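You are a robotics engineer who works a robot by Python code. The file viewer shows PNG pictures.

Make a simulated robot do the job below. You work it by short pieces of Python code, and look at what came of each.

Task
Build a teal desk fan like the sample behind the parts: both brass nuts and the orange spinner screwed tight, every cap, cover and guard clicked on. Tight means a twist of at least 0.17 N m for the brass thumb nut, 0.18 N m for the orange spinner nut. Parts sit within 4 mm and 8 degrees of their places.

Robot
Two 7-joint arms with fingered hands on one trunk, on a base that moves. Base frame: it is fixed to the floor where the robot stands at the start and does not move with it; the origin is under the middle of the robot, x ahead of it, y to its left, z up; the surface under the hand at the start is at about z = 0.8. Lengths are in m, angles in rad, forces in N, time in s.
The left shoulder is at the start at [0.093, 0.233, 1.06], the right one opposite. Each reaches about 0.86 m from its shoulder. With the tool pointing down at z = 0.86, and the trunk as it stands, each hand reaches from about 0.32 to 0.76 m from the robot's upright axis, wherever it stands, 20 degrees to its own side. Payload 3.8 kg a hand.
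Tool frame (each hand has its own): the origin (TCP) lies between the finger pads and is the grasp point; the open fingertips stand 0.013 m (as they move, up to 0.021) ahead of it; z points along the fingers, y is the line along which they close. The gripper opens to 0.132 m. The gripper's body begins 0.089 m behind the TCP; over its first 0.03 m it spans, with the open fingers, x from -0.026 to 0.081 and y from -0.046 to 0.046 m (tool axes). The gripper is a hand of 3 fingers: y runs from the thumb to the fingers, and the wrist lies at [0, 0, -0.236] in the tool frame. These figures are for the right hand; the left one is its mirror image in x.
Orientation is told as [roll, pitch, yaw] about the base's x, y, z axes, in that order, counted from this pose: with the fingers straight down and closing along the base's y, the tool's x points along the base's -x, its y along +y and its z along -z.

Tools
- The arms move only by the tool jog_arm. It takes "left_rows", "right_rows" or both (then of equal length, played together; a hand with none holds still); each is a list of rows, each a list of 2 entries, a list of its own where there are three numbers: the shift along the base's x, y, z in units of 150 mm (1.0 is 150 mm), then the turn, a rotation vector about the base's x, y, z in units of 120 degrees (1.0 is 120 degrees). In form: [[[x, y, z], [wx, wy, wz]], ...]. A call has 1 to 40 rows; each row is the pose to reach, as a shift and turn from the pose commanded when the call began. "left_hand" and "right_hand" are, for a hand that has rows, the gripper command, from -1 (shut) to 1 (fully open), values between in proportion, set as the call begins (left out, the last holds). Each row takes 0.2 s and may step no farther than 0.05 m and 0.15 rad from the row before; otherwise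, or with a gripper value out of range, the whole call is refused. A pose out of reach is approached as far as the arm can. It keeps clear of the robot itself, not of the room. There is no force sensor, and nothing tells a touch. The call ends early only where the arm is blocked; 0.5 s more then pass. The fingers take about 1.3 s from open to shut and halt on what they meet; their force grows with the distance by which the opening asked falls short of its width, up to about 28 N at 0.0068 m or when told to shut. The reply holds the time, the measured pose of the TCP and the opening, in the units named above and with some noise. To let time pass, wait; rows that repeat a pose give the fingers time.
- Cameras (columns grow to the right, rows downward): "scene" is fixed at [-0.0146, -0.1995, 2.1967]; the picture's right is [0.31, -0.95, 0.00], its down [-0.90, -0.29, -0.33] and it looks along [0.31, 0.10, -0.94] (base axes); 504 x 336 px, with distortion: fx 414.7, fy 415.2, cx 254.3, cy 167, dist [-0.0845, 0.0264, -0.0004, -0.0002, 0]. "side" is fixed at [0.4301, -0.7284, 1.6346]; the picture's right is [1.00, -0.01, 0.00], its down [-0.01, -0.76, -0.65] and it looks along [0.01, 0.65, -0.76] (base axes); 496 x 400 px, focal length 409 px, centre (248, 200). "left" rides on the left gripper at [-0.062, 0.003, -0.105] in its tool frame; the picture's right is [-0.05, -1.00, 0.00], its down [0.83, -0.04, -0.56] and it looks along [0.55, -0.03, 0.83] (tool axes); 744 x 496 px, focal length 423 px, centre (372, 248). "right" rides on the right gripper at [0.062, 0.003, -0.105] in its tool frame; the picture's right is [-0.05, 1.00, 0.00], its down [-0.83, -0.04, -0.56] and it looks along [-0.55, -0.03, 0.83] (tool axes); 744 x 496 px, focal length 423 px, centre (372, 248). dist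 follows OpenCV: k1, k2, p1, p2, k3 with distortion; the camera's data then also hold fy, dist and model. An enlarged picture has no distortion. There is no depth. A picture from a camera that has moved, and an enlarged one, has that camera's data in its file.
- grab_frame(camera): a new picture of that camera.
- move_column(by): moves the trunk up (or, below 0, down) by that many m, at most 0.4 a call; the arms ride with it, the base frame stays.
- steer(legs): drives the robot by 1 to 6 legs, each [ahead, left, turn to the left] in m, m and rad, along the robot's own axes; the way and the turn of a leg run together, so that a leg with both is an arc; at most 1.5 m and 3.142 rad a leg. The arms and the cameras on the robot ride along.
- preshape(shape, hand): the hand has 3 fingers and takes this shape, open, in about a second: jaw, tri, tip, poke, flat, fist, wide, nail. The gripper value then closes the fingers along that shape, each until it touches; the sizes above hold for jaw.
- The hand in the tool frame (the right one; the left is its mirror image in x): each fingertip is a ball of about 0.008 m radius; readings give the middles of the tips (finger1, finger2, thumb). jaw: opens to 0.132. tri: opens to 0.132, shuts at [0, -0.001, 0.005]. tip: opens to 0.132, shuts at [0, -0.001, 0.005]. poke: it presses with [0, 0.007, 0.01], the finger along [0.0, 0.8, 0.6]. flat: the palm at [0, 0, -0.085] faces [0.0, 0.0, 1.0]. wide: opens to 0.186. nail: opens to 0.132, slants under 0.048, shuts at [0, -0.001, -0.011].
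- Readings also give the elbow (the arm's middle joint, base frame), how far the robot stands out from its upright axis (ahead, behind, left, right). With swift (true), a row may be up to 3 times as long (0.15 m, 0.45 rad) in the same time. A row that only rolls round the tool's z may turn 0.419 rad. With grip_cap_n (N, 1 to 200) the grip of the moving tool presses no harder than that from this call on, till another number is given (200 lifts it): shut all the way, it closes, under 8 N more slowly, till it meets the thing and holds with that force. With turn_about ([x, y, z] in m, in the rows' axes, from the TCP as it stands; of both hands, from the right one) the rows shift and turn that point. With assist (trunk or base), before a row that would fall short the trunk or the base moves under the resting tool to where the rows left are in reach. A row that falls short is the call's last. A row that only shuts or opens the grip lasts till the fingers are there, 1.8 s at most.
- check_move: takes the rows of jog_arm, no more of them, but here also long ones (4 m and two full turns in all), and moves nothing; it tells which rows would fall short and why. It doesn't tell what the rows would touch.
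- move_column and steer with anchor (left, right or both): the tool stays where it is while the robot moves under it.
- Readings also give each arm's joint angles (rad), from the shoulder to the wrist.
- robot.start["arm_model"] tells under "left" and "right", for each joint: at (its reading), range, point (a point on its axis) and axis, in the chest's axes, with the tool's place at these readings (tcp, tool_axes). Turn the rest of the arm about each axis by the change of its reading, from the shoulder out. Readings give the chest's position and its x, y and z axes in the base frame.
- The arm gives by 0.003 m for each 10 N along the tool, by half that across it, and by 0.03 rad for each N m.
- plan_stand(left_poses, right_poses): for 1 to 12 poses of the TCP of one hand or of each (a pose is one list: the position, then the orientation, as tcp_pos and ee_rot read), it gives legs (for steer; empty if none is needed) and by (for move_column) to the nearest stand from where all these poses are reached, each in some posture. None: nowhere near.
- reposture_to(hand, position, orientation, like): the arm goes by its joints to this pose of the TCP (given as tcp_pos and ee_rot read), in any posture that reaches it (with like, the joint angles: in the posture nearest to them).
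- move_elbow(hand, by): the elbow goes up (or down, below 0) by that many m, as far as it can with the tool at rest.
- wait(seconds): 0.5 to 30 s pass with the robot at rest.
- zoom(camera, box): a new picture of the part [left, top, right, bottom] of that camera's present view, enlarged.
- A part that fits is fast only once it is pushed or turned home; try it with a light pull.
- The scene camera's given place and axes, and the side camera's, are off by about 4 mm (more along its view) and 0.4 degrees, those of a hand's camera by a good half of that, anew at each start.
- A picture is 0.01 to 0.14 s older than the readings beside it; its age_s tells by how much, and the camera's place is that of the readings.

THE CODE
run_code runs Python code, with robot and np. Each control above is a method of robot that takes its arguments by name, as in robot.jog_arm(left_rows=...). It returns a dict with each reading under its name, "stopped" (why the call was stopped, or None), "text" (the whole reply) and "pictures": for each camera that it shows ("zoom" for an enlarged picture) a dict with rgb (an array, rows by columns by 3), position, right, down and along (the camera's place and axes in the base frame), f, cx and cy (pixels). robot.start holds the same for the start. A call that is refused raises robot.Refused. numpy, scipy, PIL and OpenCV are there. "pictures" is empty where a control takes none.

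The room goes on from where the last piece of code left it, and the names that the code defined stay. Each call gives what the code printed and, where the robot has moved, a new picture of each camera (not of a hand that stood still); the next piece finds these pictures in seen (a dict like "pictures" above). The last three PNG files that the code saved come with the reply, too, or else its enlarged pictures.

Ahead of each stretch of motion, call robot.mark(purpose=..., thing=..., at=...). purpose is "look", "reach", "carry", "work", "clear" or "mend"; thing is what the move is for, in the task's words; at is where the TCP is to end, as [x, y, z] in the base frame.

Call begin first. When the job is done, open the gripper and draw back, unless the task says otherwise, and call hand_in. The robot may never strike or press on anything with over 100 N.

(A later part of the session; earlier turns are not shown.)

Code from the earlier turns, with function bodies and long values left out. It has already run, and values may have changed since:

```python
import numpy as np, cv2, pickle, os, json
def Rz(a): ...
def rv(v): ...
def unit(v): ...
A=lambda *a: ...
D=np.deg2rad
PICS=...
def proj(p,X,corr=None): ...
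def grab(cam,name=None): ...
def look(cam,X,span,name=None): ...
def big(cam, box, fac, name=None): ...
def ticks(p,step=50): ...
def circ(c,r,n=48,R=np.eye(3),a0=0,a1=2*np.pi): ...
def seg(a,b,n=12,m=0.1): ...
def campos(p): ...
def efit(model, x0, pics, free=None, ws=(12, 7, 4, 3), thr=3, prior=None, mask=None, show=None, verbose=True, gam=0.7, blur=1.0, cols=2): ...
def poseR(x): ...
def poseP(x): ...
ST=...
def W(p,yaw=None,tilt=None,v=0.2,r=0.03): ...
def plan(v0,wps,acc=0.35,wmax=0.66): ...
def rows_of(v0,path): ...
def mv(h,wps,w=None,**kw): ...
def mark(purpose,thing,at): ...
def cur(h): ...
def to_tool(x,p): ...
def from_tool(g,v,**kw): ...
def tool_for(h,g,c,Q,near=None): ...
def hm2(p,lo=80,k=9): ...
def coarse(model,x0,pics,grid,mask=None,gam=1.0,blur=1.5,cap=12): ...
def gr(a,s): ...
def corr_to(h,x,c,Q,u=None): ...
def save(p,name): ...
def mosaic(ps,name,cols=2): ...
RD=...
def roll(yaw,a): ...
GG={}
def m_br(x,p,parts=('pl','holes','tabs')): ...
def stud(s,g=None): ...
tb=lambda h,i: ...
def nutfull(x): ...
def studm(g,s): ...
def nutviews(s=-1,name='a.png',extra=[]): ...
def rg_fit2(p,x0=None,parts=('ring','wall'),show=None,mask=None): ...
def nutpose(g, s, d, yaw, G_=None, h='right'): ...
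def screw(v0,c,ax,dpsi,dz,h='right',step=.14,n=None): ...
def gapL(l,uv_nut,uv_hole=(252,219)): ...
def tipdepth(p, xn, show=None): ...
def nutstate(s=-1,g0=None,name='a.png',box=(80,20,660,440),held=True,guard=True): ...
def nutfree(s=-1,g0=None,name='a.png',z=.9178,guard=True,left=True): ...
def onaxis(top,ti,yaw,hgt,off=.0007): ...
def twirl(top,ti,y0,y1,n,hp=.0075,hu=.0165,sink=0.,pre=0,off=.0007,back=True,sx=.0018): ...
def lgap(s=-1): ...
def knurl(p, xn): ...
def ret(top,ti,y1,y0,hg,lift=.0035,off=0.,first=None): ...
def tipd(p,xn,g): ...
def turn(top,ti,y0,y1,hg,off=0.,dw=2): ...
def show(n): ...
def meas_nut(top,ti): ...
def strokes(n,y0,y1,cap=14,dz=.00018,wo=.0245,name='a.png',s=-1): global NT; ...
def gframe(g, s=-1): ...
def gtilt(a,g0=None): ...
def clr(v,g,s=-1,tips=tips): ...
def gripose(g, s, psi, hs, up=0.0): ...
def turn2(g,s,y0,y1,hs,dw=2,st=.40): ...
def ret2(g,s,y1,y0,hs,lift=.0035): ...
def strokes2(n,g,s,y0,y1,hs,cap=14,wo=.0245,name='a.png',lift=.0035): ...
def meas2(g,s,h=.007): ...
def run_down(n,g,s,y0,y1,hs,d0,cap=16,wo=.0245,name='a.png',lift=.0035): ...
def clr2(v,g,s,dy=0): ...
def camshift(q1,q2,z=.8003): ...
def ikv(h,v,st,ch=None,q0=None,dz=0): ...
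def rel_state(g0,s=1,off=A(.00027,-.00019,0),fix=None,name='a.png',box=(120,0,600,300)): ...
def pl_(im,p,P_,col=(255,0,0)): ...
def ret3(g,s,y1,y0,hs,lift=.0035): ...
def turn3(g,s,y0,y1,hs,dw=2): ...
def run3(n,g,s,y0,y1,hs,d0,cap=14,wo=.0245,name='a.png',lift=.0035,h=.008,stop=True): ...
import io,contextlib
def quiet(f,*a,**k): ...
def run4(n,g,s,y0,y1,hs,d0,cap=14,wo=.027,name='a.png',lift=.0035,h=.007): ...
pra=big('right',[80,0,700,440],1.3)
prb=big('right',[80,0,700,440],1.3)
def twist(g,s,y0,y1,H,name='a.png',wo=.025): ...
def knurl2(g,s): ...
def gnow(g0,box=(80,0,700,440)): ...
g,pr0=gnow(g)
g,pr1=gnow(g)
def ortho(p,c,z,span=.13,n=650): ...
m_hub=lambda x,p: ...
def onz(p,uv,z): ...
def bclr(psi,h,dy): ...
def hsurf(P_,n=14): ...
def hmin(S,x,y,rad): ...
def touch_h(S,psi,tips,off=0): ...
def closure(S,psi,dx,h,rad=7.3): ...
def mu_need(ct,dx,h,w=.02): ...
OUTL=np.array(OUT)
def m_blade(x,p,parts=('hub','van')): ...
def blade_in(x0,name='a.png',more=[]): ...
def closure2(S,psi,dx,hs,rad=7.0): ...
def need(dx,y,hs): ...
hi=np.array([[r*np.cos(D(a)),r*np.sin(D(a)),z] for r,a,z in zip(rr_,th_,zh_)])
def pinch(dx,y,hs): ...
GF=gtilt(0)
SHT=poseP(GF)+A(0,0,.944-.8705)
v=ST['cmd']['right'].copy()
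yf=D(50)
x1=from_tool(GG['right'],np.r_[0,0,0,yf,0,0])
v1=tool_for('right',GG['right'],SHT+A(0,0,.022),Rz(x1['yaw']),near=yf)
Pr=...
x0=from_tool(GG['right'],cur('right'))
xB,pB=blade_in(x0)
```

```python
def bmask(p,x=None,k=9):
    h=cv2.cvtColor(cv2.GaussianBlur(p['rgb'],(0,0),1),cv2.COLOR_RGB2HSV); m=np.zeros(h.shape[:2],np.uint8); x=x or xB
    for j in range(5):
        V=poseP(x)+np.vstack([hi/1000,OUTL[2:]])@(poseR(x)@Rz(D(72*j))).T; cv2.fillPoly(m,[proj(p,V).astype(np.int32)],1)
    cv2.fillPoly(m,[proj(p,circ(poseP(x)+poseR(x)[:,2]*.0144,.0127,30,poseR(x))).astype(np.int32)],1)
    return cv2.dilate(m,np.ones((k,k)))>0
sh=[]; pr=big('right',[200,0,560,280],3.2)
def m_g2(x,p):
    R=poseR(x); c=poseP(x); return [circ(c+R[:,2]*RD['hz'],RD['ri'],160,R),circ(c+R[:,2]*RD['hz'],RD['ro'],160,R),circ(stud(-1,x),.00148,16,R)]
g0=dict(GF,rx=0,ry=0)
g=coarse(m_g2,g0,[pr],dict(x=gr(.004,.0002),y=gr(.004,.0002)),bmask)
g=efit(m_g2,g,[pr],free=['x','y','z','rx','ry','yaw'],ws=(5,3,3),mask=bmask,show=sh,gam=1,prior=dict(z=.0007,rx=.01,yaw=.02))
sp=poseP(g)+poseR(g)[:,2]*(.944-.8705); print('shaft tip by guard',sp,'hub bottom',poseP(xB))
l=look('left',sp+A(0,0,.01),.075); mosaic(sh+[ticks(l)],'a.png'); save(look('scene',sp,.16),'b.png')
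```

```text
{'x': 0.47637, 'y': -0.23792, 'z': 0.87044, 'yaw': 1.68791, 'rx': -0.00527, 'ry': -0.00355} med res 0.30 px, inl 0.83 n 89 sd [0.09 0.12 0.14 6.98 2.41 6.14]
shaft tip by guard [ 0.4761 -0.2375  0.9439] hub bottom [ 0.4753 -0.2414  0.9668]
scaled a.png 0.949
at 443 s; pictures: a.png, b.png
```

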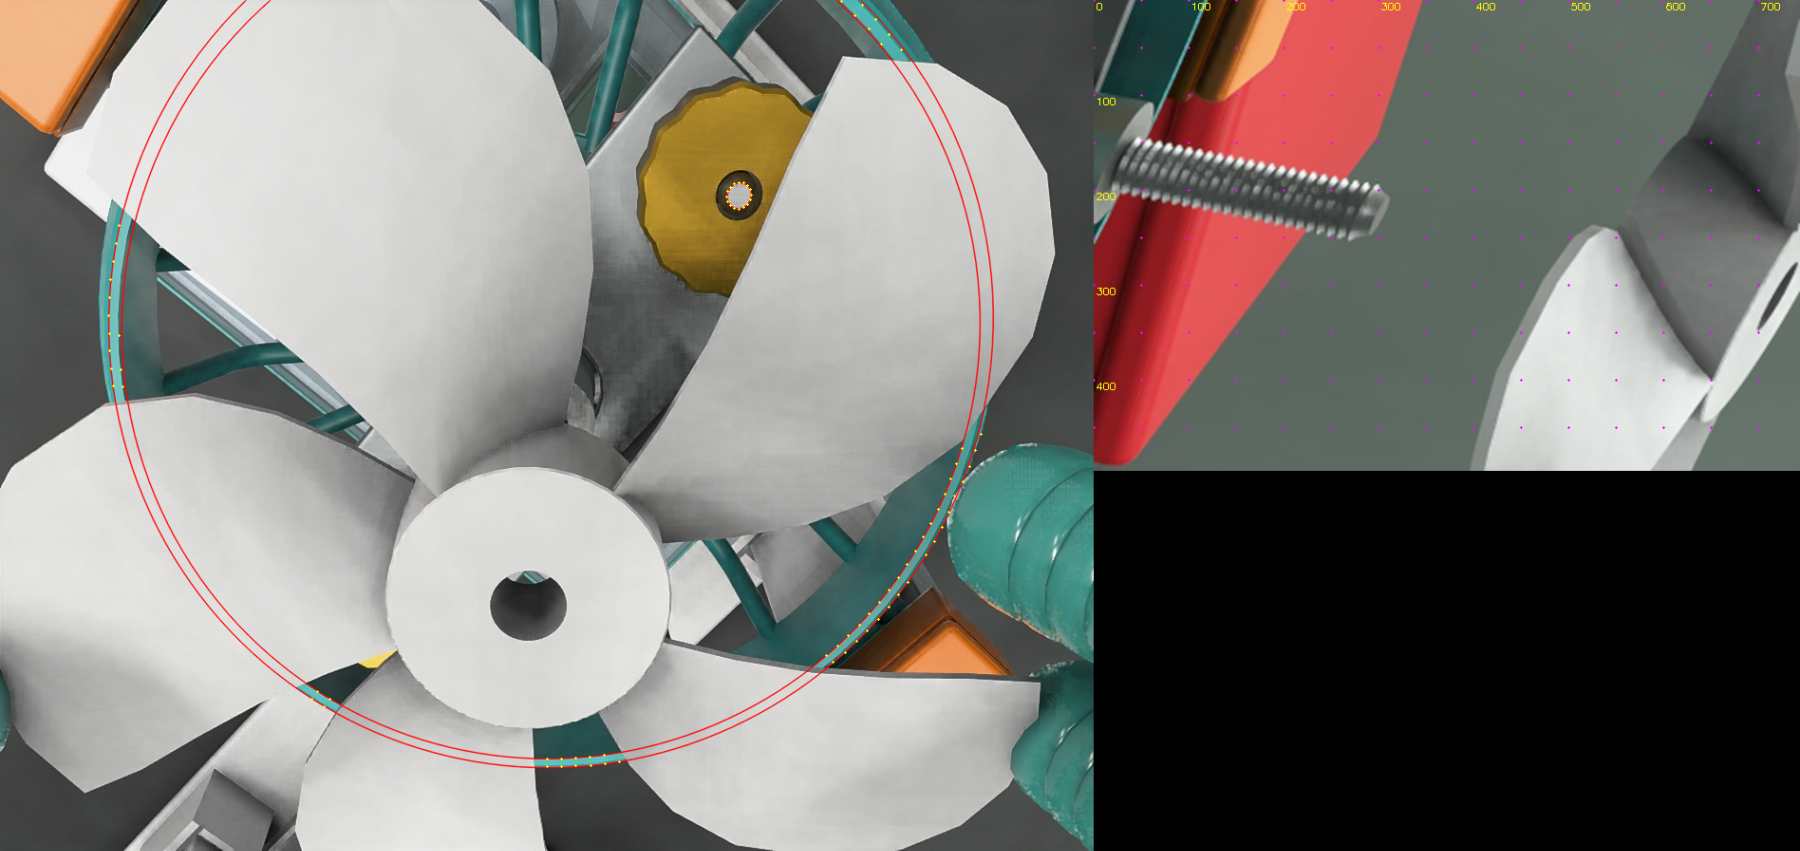

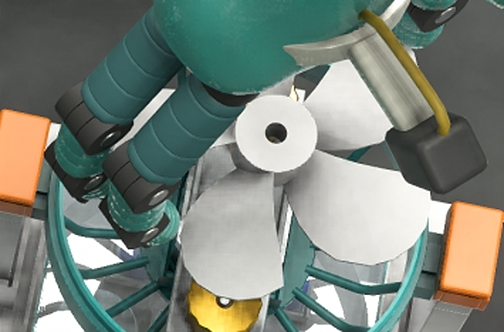

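```python
offs=[]
for q,a in ((pr0,-1.5),(pr1,-2.3),(pra,3.5),(prb,2)):
    with contextlib.redirect_stdout(io.StringIO()): gq=rg_fit2(q,x0=dict(gtilt(a),y=-.2392))
    Rq=poseR(gq); Qq=rv([gq['rx'],gq['ry'],0])
    m=lambda x,p:[circ(poseP(gq)+Qq@A(x['x'],x['y'],.0735+x['z']),.0019,20,Qq)]
    t=coarse(m,dict(x=0,y=0,z=0),[q],dict(x=gr(.003,.0001),y=gr(.003,.0001))); t=efit(m,t,[q],free=['x','y'],ws=(3,2),gam=1,verbose=False)
    m2=lambda x,p:[circ(poseP(gq)+Qq@A(x['x'],x['y'],.0485+x['z']),.0064,40,Qq)]
    t2=coarse(m2,dict(x=0,y=0,z=0),[q],dict(x=gr(.003,.0001),y=gr(.003,.0001))); t2=efit(m2,t2,[q],free=['x','y'],ws=(3,2),gam=1,verbose=False)
    print(np.degrees([gq['rx'],gq['ry']]).round(1),'tip',np.round([t['x']*1000,t['y']*1000],2),'collar',np.round([t2['x']*1000,t2['y']*1000],2))
sh=[]; l=look('left',sp+A(0,0,.014),.10)
ms=lambda x,p:[circ(poseP(x),.0019,16),circ(poseP(x)-A(0,0,.025),.0064,30)]+[seg(poseP(x)+e*unit(np.cross(A(0,0,1),poseP(x)-campos(p)))*.0028-A(0,0,.002),poseP(x)+e*unit(np.cross(A(0,0,1),poseP(x)-campos(p)))*.0028-A(0,0,.022),14) for e in (-1,1)]
s0=dict(x=sp[0],y=sp[1],z=sp[2],yaw=0); s1=coarse(ms,s0,[l],dict(x=gr(.008,.0002),z=gr(.008,.0002))); s1=efit(ms,s1,[l],free=['x','z'],ws=(4,3),show=sh,gam=1)
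mh=lambda x,p:[circ(poseP(x)+poseR(x)[:,2]*.01443,.01272,60,poseR(x)),circ(poseP(x)+poseR(x)[:,2]*.01443,.00341,24,poseR(x))]
h1=coarse(mh,dict(xB),[l],dict(x=gr(.008,.0002),z=gr(.008,.0002))); h1=efit(mh,h1,[l],free=['x','z'],ws=(4,3),show=sh,gam=1)
print('left: hub-shaft',(poseP(h1)-poseP(s1))*1000,' right: ',(poseP(xB)-sp)*1000,'view',unit(sp-campos(l))); mosaic(sh,'a.png')
```

```text
[ 0.7 -1.4] tip [0.05 0.9 ] collar [-0.09  0.55]
[ 0.  -1.2] tip [0.52 0.17] collar [0.29 0.13]
[-0.1  2.8] tip [0.2  0.36] collar [0.09 0.27]
[-0.5  1.5] tip [ 1.33 -0.06] collar [ 0.8  -0.01]
{'x': 0.47658, 'y': -0.23753, 'z': 0.94743, 'yaw': 0.0} med res 0.42 px, inl 0.89 n 74 sd [0.04 0.03]
{'rx': -0.00304, 'ry': -0.01544, 'x': 0.47592, 'y': -0.24139, 'z': 0.9683, 'yaw': -1.07052} med res 1.08 px, inl 0.64 n 70 sd [0.08 0.03]
left: hub-shaft [-0.6555 -3.8589 20.8757]  right:  [-0.7683 -3.8589 22.8553] view [-0.2271 -0.9599 -0.1645]
at 443 s; pictures: a.png
```

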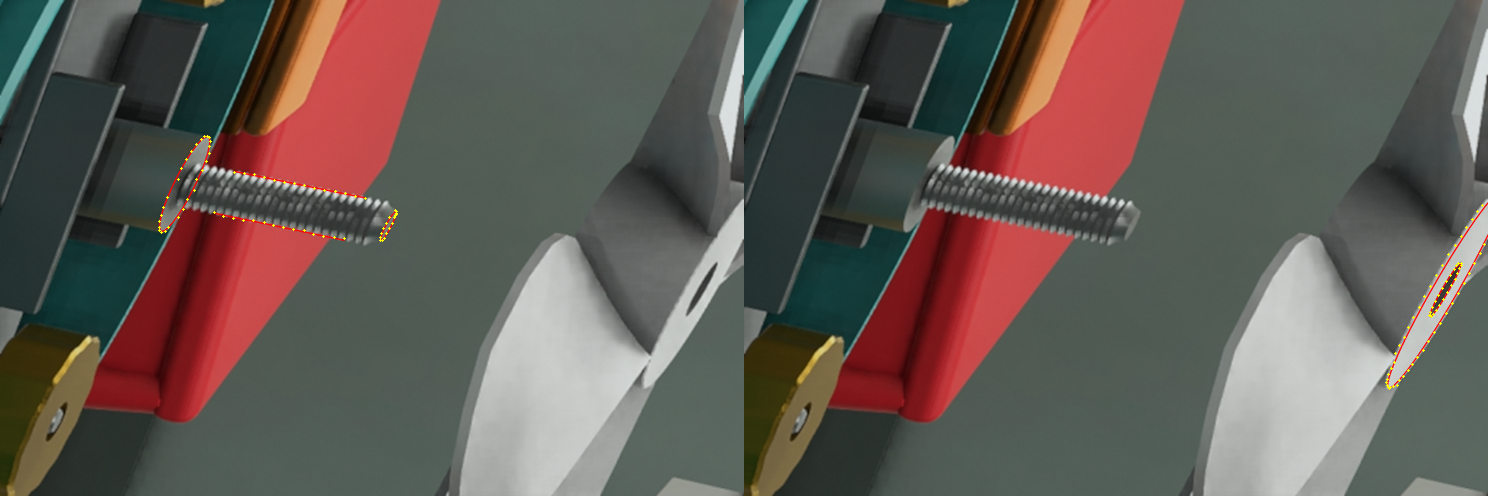

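```python
h2=efit(mh,h1,[l],free=['x','z','rx','ry'],ws=(5,3,3),gam=1); print(np.degrees([h2['rx'],h2['ry']]))
xb=dict(xB); xb['rx']=(xB['rx']+h2['rx'])/2; xb['ry']=(xB['ry']+h2['ry'])/2
top=poseP(xB)+poseR(xB)[:,2]*.0144; c=top-poseR(xb)[:,2]*.0144; xb.update(x=c[0],y=c[1],z=c[2])
SP0=A(sp[0]+.0001,sp[1]+.0003,poseP(xB)[2]-.0212); Qg=rv([-.003,-.004,0])
v=ST['cmd']['right'].copy(); v1=corr_to('right',xb,SP0+A(0,0,.010),Qg@Rz(xb['yaw']),u=v); v2=v1.copy(); v2[2]-=.0065
mv('right',[W(v1[:3],v1[3],v1[4:6],v=.05,r=.003),W(v2[:3],v=.03)])
def blade_state():
    global xB,pB,g,sp
    xB,pB=blade_in(from_tool(GG['right'],cur('right')),name='b.png'); sh=[]; pr=big('right',[160,0,600,320],2.4)
    g=coarse(m_g2,g,[pr],dict(x=gr(.003,.0002),y=gr(.003,.0002)),bmask)
    g=efit(m_g2,g,[pr],free=['x','y','z','rx','ry'],ws=(5,3,3),mask=bmask,show=sh,gam=1,prior=dict(z=.0007,rx=.005))
    sp=poseP(g)+rv([g['rx'],g['ry'],0])@A(.0002,.0003,.0745); print('right: hub-shaft',(poseP(xB)-sp)*1000)
    l=look('left',sp+A(0,0,-.002),.10); mosaic(sh+[l],'a.png'); return l
l=blade_state()
```

```text
{'rx': -0.02354, 'ry': -0.00683, 'x': 0.47594, 'y': -0.24139, 'z': 0.96828, 'yaw': -1.07052} med res 0.36 px, inl 0.99 n 69 sd [0.09 0.03 2.74 3.67]
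[-1.3489 -0.3913]
t 444.1 right p [ 0.4839 -0.2311  0.962 ] yaw 49.93 tilt [-1.63  1.16] | meas-cmd mm [ 1.1 -0.5 -0.4] deg [ 0.07 -0.13 -0.07] | w 0.0922 tips [[0.0122, 0.0493, 0.0054], [-0.0123, 0.0568, 0.005], [0.0003, -0.0588, 0.0037]] q [2.185, 1.628, -1.143, 2.365, 2.093, -1.702, -1.058]
{'rx': 0.00732, 'ry': -0.00975, 'x': 0.47655, 'y': -0.23723, 'z': 0.94897, 'yaw': -1.06986} med res 0.47 px, inl 0.90 n 249 sd [0.03 0.03 0.06 0.87 1.39 1.37]
hub in tool [ 9.   1.7 13.4] yaw rel 111.2 tilt [ 0.4 -0.6]
{'x': 0.47555, 'y': -0.23904, 'z': 0.87112, 'yaw': 1.68791, 'rx': -0.00904, 'ry': -0.00097} med res 0.32 px, inl 0.77 n 104 sd [0.07 0.06 0.08 2.02 2.13]
right: hub-shaft [0.8751 0.8356 3.3568]
at 444 s; pictures: scene, right, side, b.png, a.png
```

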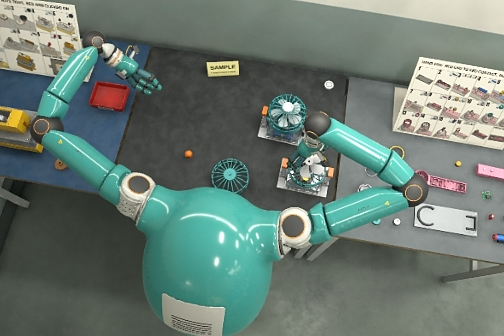

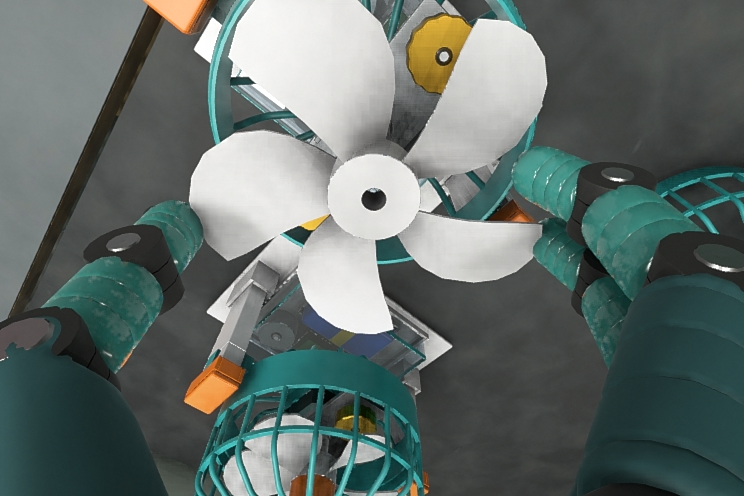

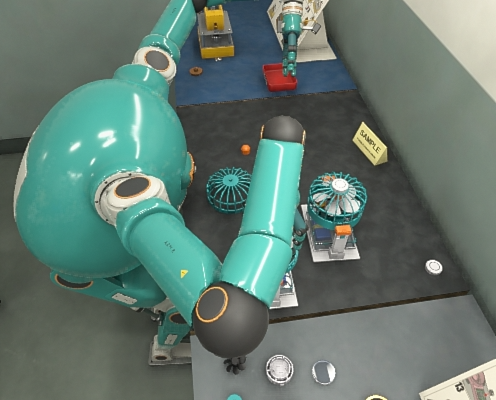

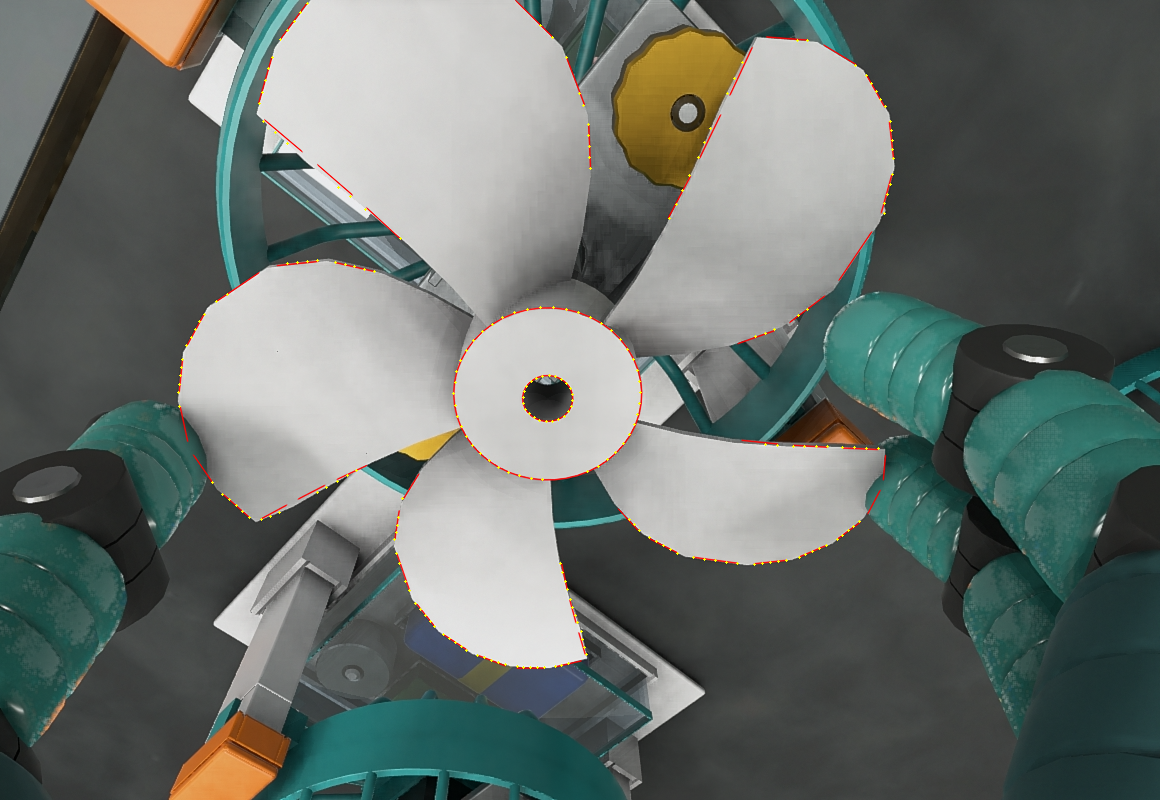

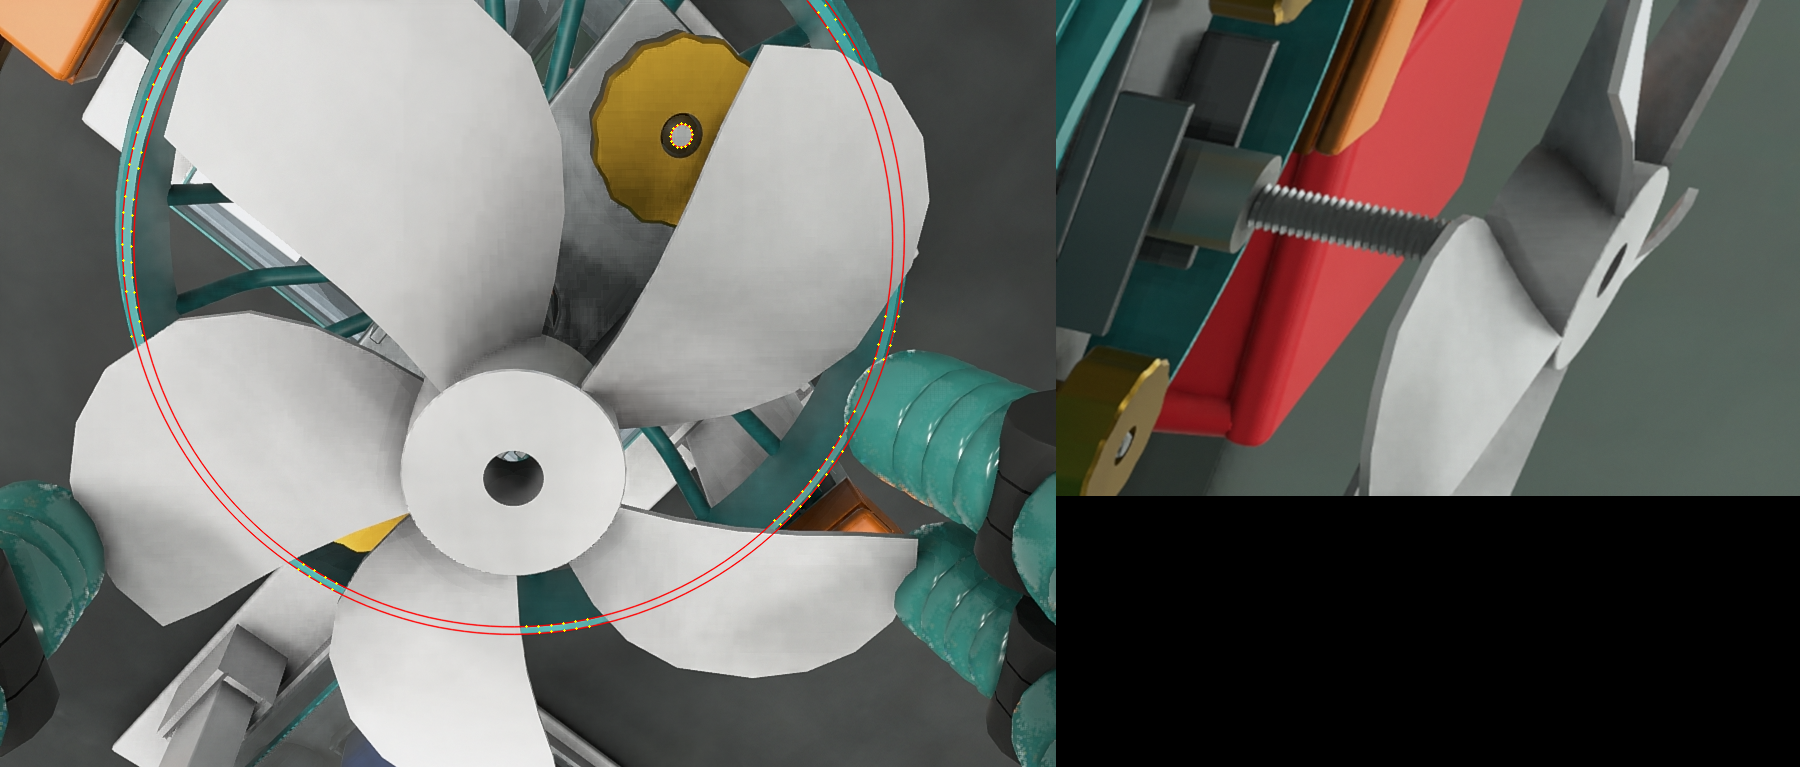

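```python
v=ST['cmd']['right'].copy(); d=A(-.0001,-.0007,0)
mv('right',np.array([v+np.r_[d+A(0,0,-z),0,0,0] for z in (.0012,.0035,.006,.0085)]),contact='right')
l=blade_state()
```

```text
t 445.2 right p [ 0.4848 -0.2315  0.9532] yaw 49.95 tilt [-1.6   1.03] | meas-cmd mm [ 0.9  0.2 -0.3] deg [ 0.02  0.03 -0.14] | w 0.0922 tips [[0.0122, 0.0493, 0.0054], [-0.0123, 0.0568, 0.005], [0.0003, -0.0588, 0.0037]] q [2.164, 1.634, -1.15, 2.379, 2.07, -1.682, -1.059]
{'rx': -0.00785, 'ry': 0.00488, 'x': 0.47717, 'y': -0.23787, 'z': 0.94046, 'yaw': -1.07005} med res 0.48 px, inl 0.90 n 238 sd [0.03 0.03 0.07 0.89 1.42 1.5 ]
hub in tool [ 9.3  1.8 13.1] yaw rel 111.3 tilt [-0.4  0.3]
{'x': 0.47571, 'y': -0.23866, 'z': 0.87214, 'yaw': 1.68791, 'rx': -0.01477, 'ry': 0.02398} med res 0.61 px, inl 0.84 n 112 sd [0.09 0.06 0.1  2.02 2.27]
right: hub-shaft [-0.5241 -0.6134 -6.1446]
at 445 s; pictures: scene, right, side, b.png, a.png
```

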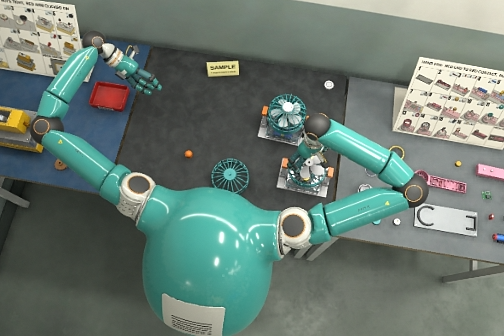

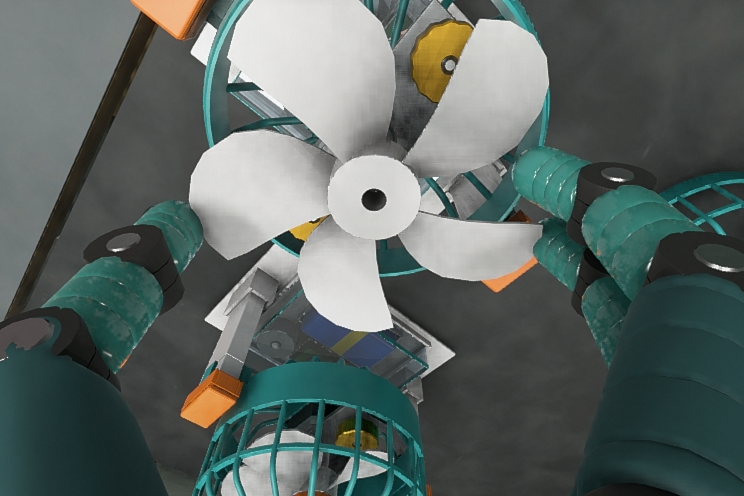

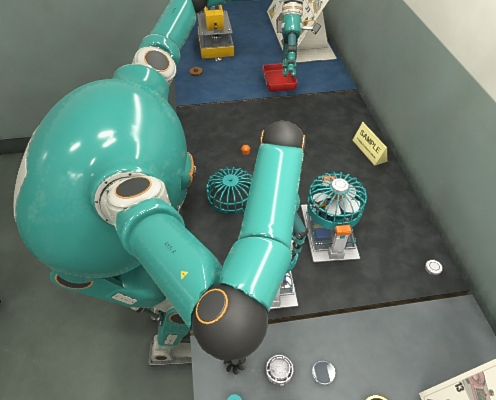

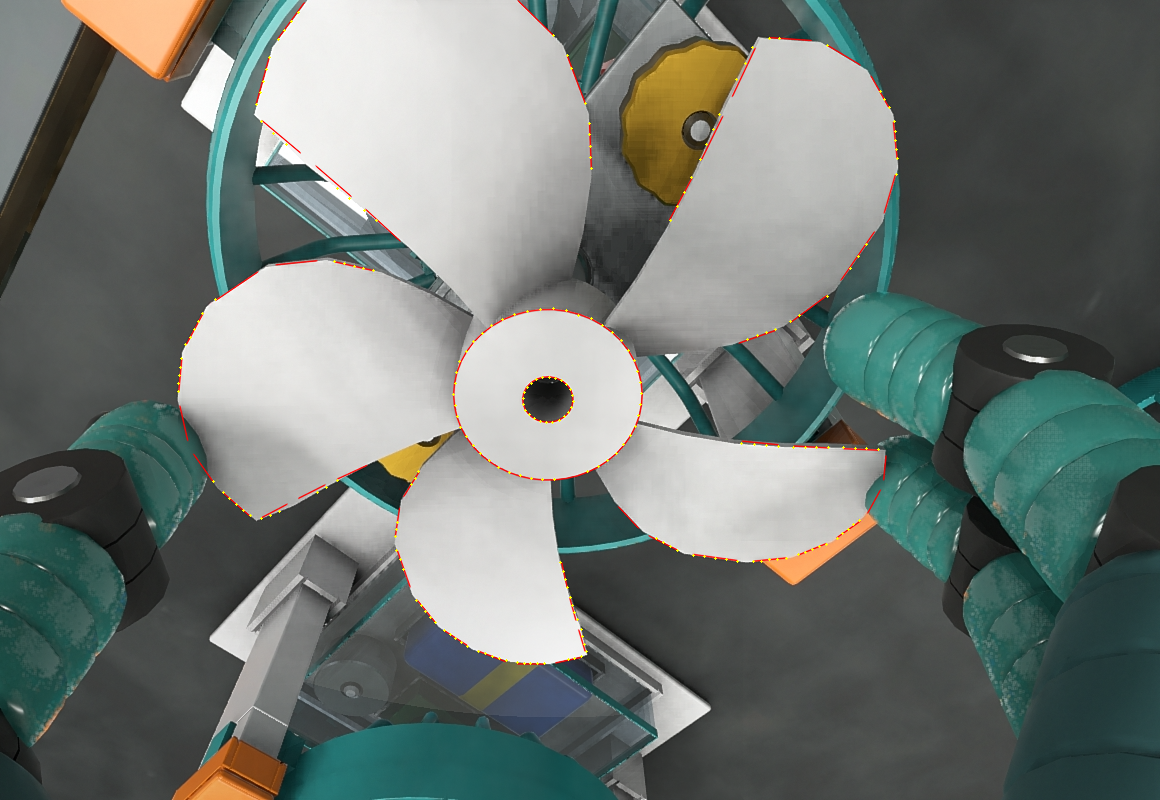

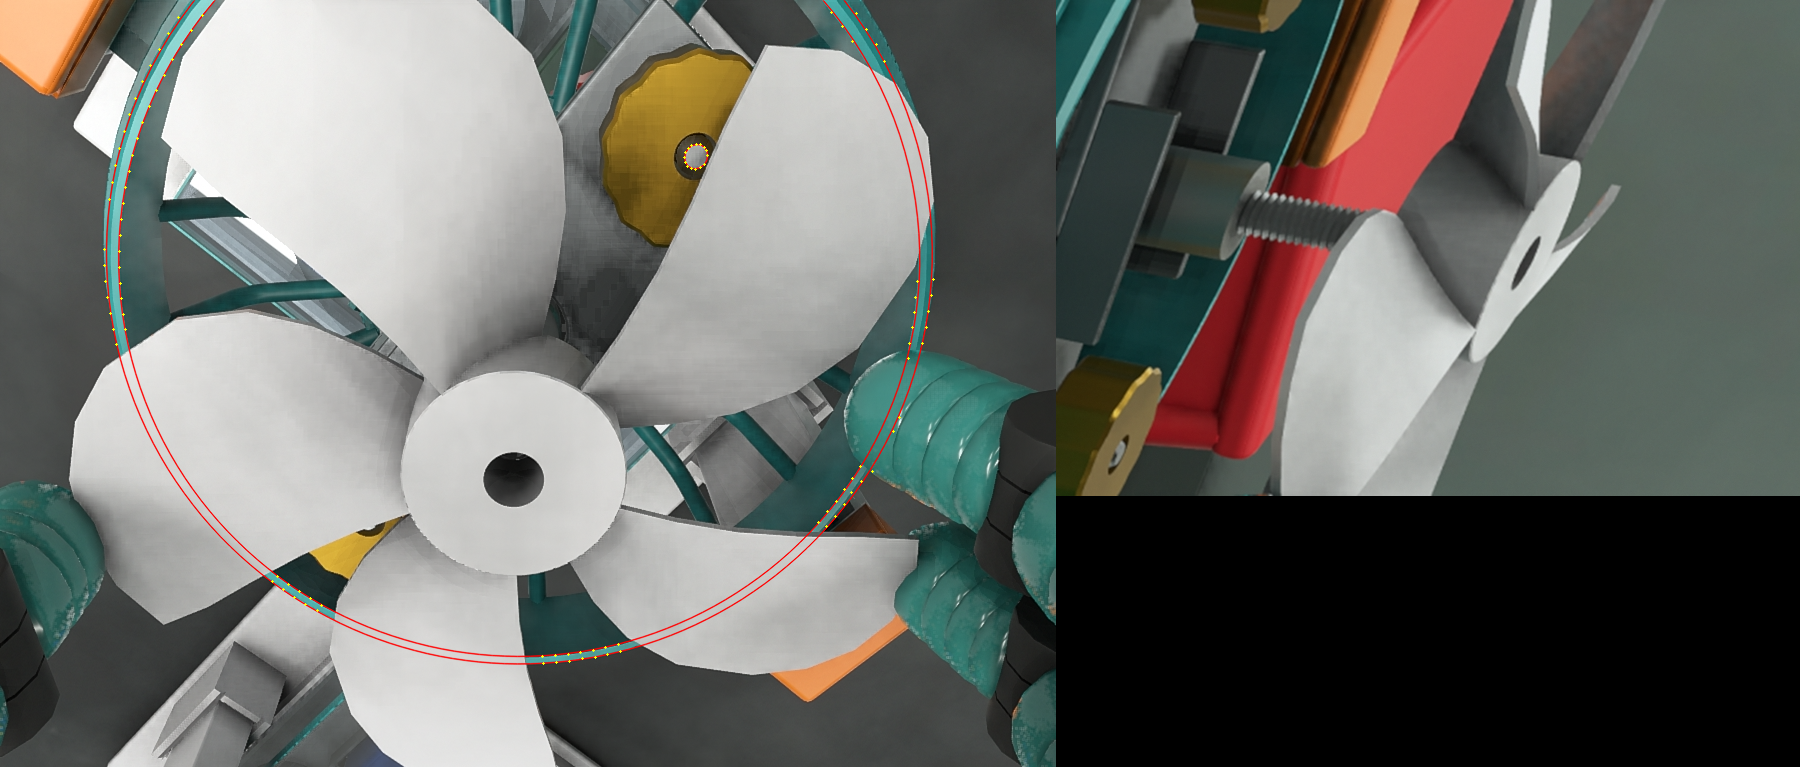

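```python
v=ST['cmd']['right'].copy(); d=A(-.0009,.0001,0)
mark('carry','fan blade',v[:3]+d-A(0,0,.018))
mv('right',np.array([v+np.r_[d+A(0,0,-z),0,0,0] for z in (.002,.006,.011,.0155,.018)]),contact='right')
l=blade_state()
```

```text
t 446.6 right p [ 0.4834 -0.2308  0.9353] yaw 50.03 tilt [-1.67  1.08] | meas-cmd mm [ 0.5  0.9 -0.2] deg [ 0.1  -0.04 -0.09] | w 0.0922 tips [[0.0122, 0.0493, 0.0054], [-0.0123, 0.0568, 0.005], [0.0003, -0.0588, 0.0037]] q [2.124, 1.634, -1.164, 2.41, 2.026, -1.642, -1.049]
{'rx': -0.00536, 'ry': 0.0025, 'x': 0.47597, 'y': -0.23722, 'z': 0.92247, 'yaw': -1.06899} med res 0.56 px, inl 0.86 n 227 sd [0.03 0.03 0.07 0.82 1.57 1.73]
hub in tool [ 9.3  1.6 13.2] yaw rel 111.3 tilt [-0.3  0.1]
{'x': 0.47603, 'y': -0.23824, 'z': 0.87162, 'yaw': 1.68791, 'rx': -0.00612, 'ry': 0.00736} med res 0.62 px, inl 0.83 n 144 sd [0.06 0.06 0.08 3.11 3.18]
right: hub-shaft [ -0.8057   0.261  -23.6456]
at 447 s; pictures: scene, right, side, b.png, a.png
```

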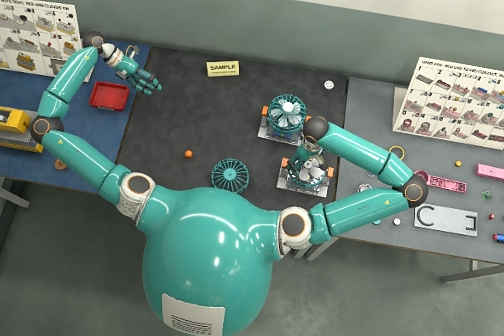

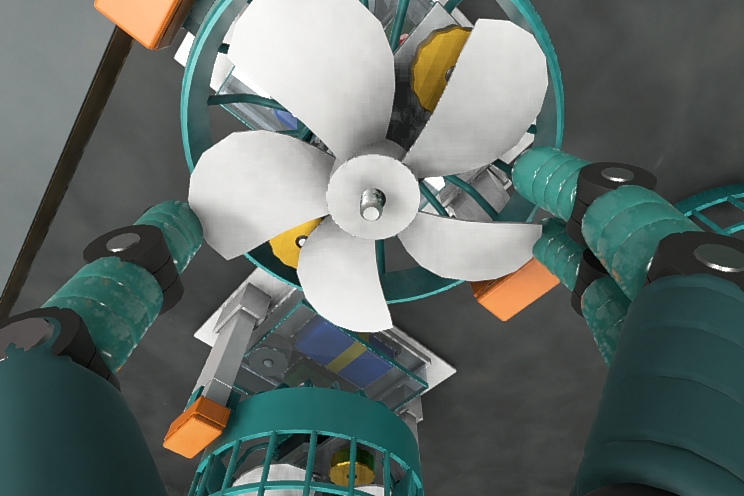

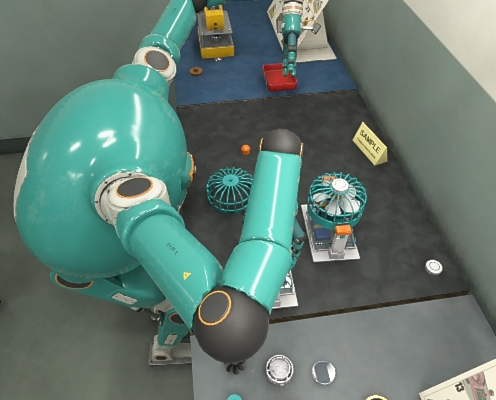

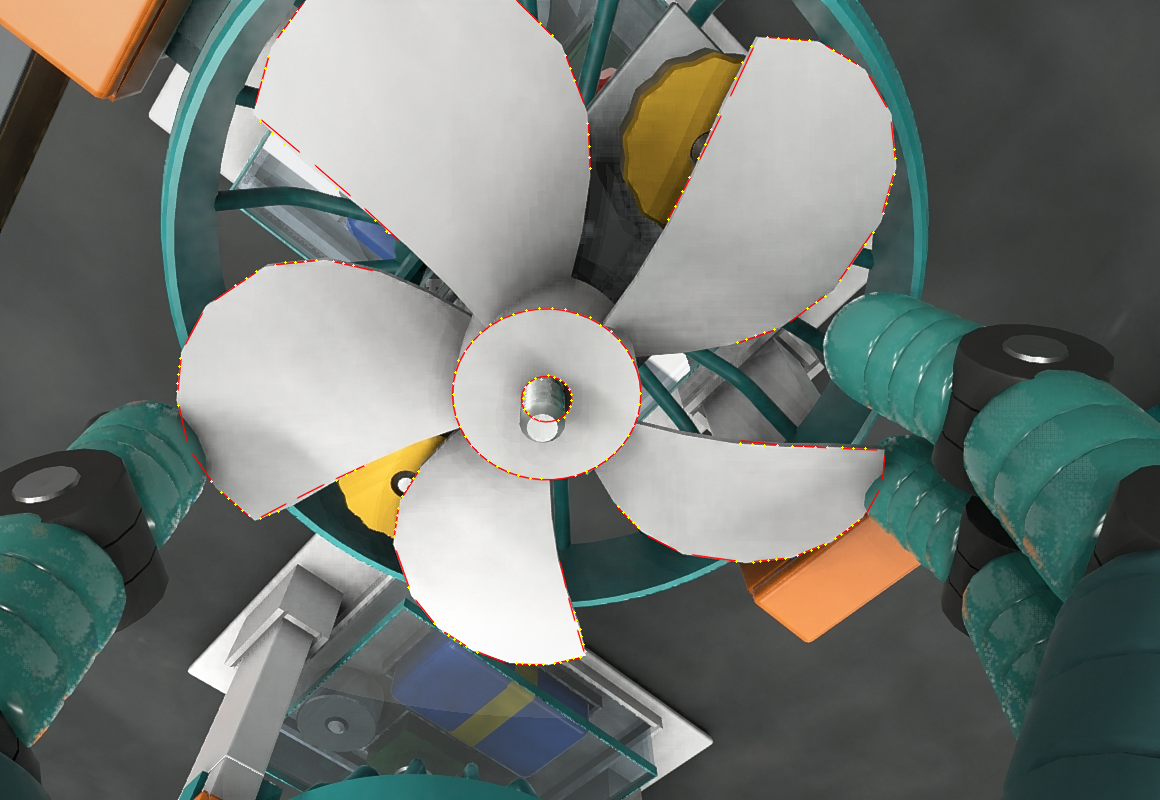

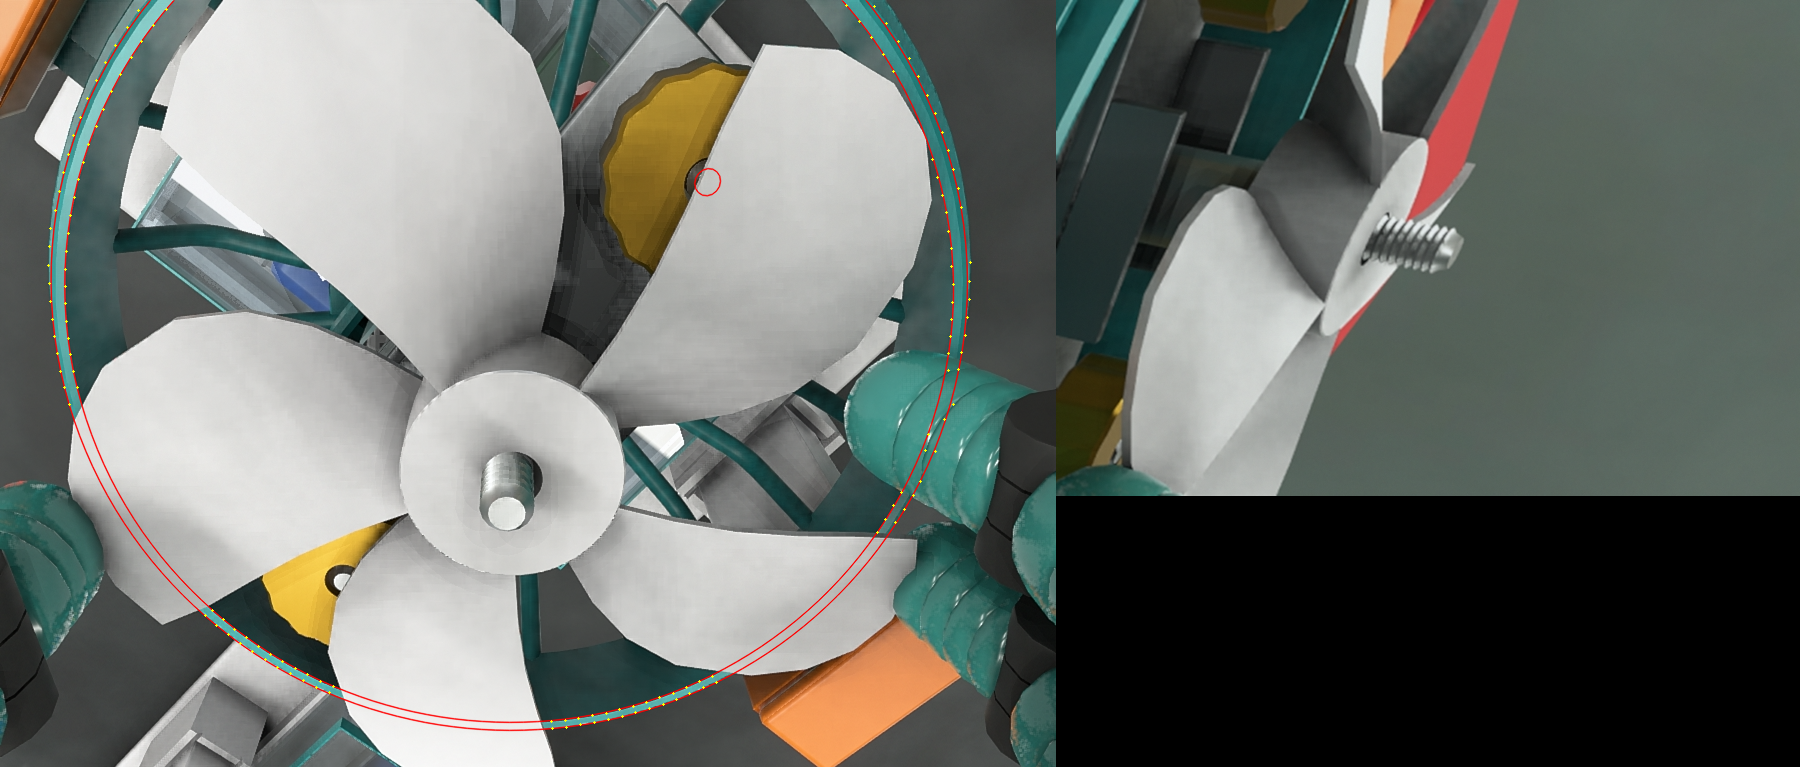

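```python
v=ST['cmd']['right'].copy(); mark('clear','fan blade',v[:3]+A(0,0,.04))
mv('right',np.array([v+np.r_[0,0,z,0,0,0] for z in (-.0008,-.0008,.003,.016,.032,.04)]),.116,grip_cap_n=200); ST['con']['right']=False
sh=[]; pr=big('right',[160,0,600,320],2.4)
x0=dict(xB,z=xB['z']-.001); x=coarse(m_blade,x0,[pr],dict(x=gr(.003,.0005),y=gr(.003,.0005),yaw=gr(.3,.02)),hm2)
xB=efit(m_blade,x,[pr],free=['x','y','z','yaw','rx','ry'],ws=(8,5,3),mask=hm2,gam=1)
g=coarse(m_g2,g,[pr],dict(x=gr(.003,.0002),y=gr(.003,.0002)),bmask)
g=efit(m_g2,g,[pr],free=['x','y','z','rx','ry'],ws=(5,3,3),mask=bmask,show=sh,gam=1,prior=dict(z=.0007,rx=.005))
print('hub bottom over guard origin',(poseP(xB)-poseP(g))*1000)
sp=poseP(g)+rv([g['rx'],g['ry'],0])@A(.0002,.0003,.0745); l=look('left',sp+A(0,0,-.012),.08,'l_hub'); mosaic(sh+[ticks(l)],'a.png')
```

```text
t 449.3 right p [ 0.483  -0.2315  0.9754] yaw 49.93 tilt [-1.64  1.12] | meas-cmd mm [ 0.4  0.5 -0.4] deg [ 0.   -0.04 -0.15] | w 0.117 tips [[0.0128, 0.0658, 0.0059], [-0.0117, 0.0654, 0.0047], [0.0001, -0.0686, 0.0049]] q [2.192, 1.621, -1.105, 2.344, 2.122, -1.737, -1.052]
{'rx': 0.00381, 'ry': 0.00101, 'x': 0.47534, 'y': -0.23903, 'z': 0.92171, 'yaw': -1.07162} med res 0.39 px, inl 0.90 n 243 sd [0.03 0.03 0.07 0.73 1.68 1.62]
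{'x': 0.47523, 'y': -0.23979, 'z': 0.87203, 'yaw': 1.68791, 'rx': -0.00626, 'ry': 0.0075} med res 0.27 px, inl 0.90 n 133 sd [0.07 0.07 0.1  3.21 3.76]
hub bottom over guard origin [ 0.1058  0.7576 49.6854]
at 449 s; pictures: scene, right, side, a.png
```

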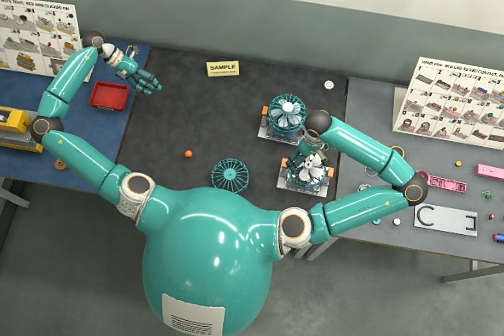

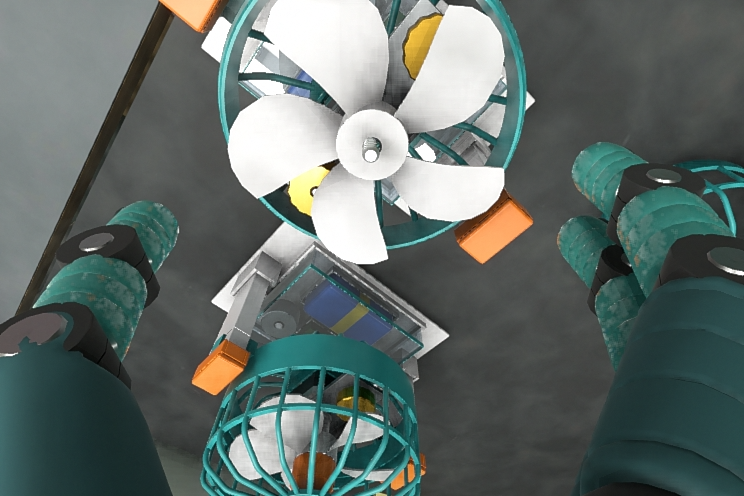

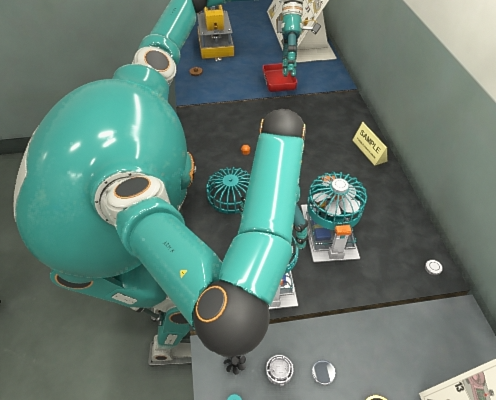

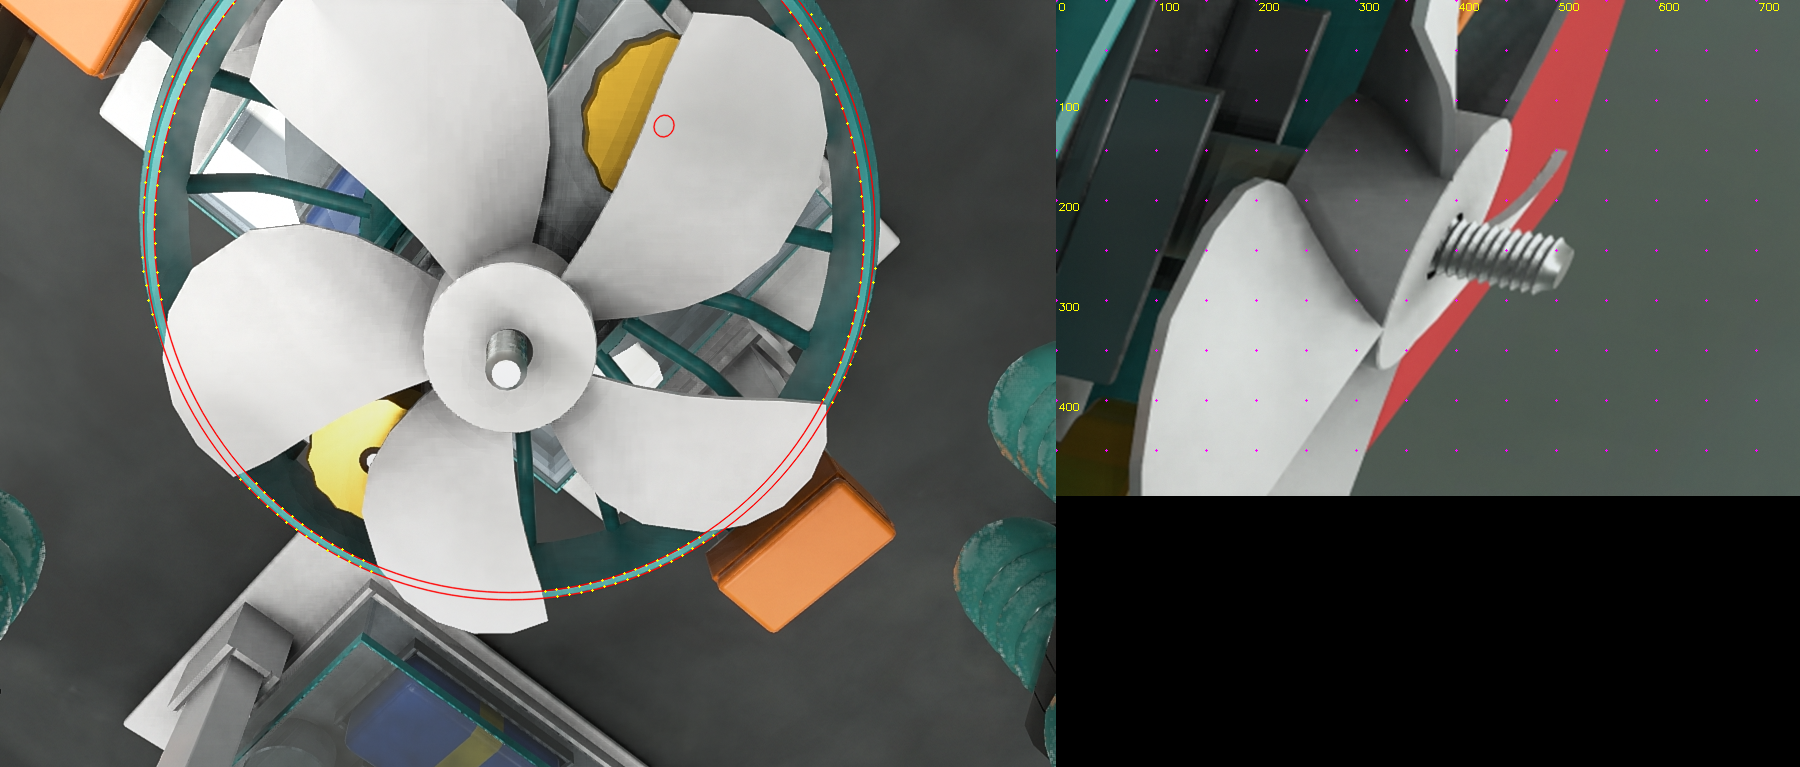

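```python
HUB=poseP(xB).copy(); GF=dict(g); SHT=sp.copy(); PICS['r_fan_blade']=pr
PICS['r_sam2']=look('right',A(.636,-.118,.93),.14)
v=ST['cmd']['right'].copy(); yw=D(110); hov=A(.428,.176,.868)
mark('reach','orange spinner nut',hov)
mv('right',[W(v[:3]+A(-.005,.07,.004),D(60),(0,0),r=.04,v=.23),W(A(.44,.10,.94),D(95),r=.05,v=.23),W(hov,yw,roll(yw,D(1.5)))],.036)
ps=look('right',A(.428,.176,.812),.05,'r_sp'); pl=look('left',A(.428,.176,.812),.05,'l_sp2'); mosaic([ticks(ps),ticks(pl),ticks(PICS['left_sp']),PICS['r_sam2']],'a.png')
```

```text
t 452.4 right p [0.4288 0.1755 0.8672] yaw 109.86 tilt [-0.59  1.58] | meas-cmd mm [ 1.3 -0.8 -1.3] deg [-0.23 -0.13  0.28] | w 0.0346 tips [[0.0114, 0.0254, 0.0053], [-0.0123, 0.0261, 0.0041], [0.0005, -0.0272, 0.0056]] q [2.299, 0.227, -1.326, 1.593, 1.77, -1.534, -1.525]
at 452 s; pictures: scene, right, side, a.png
```

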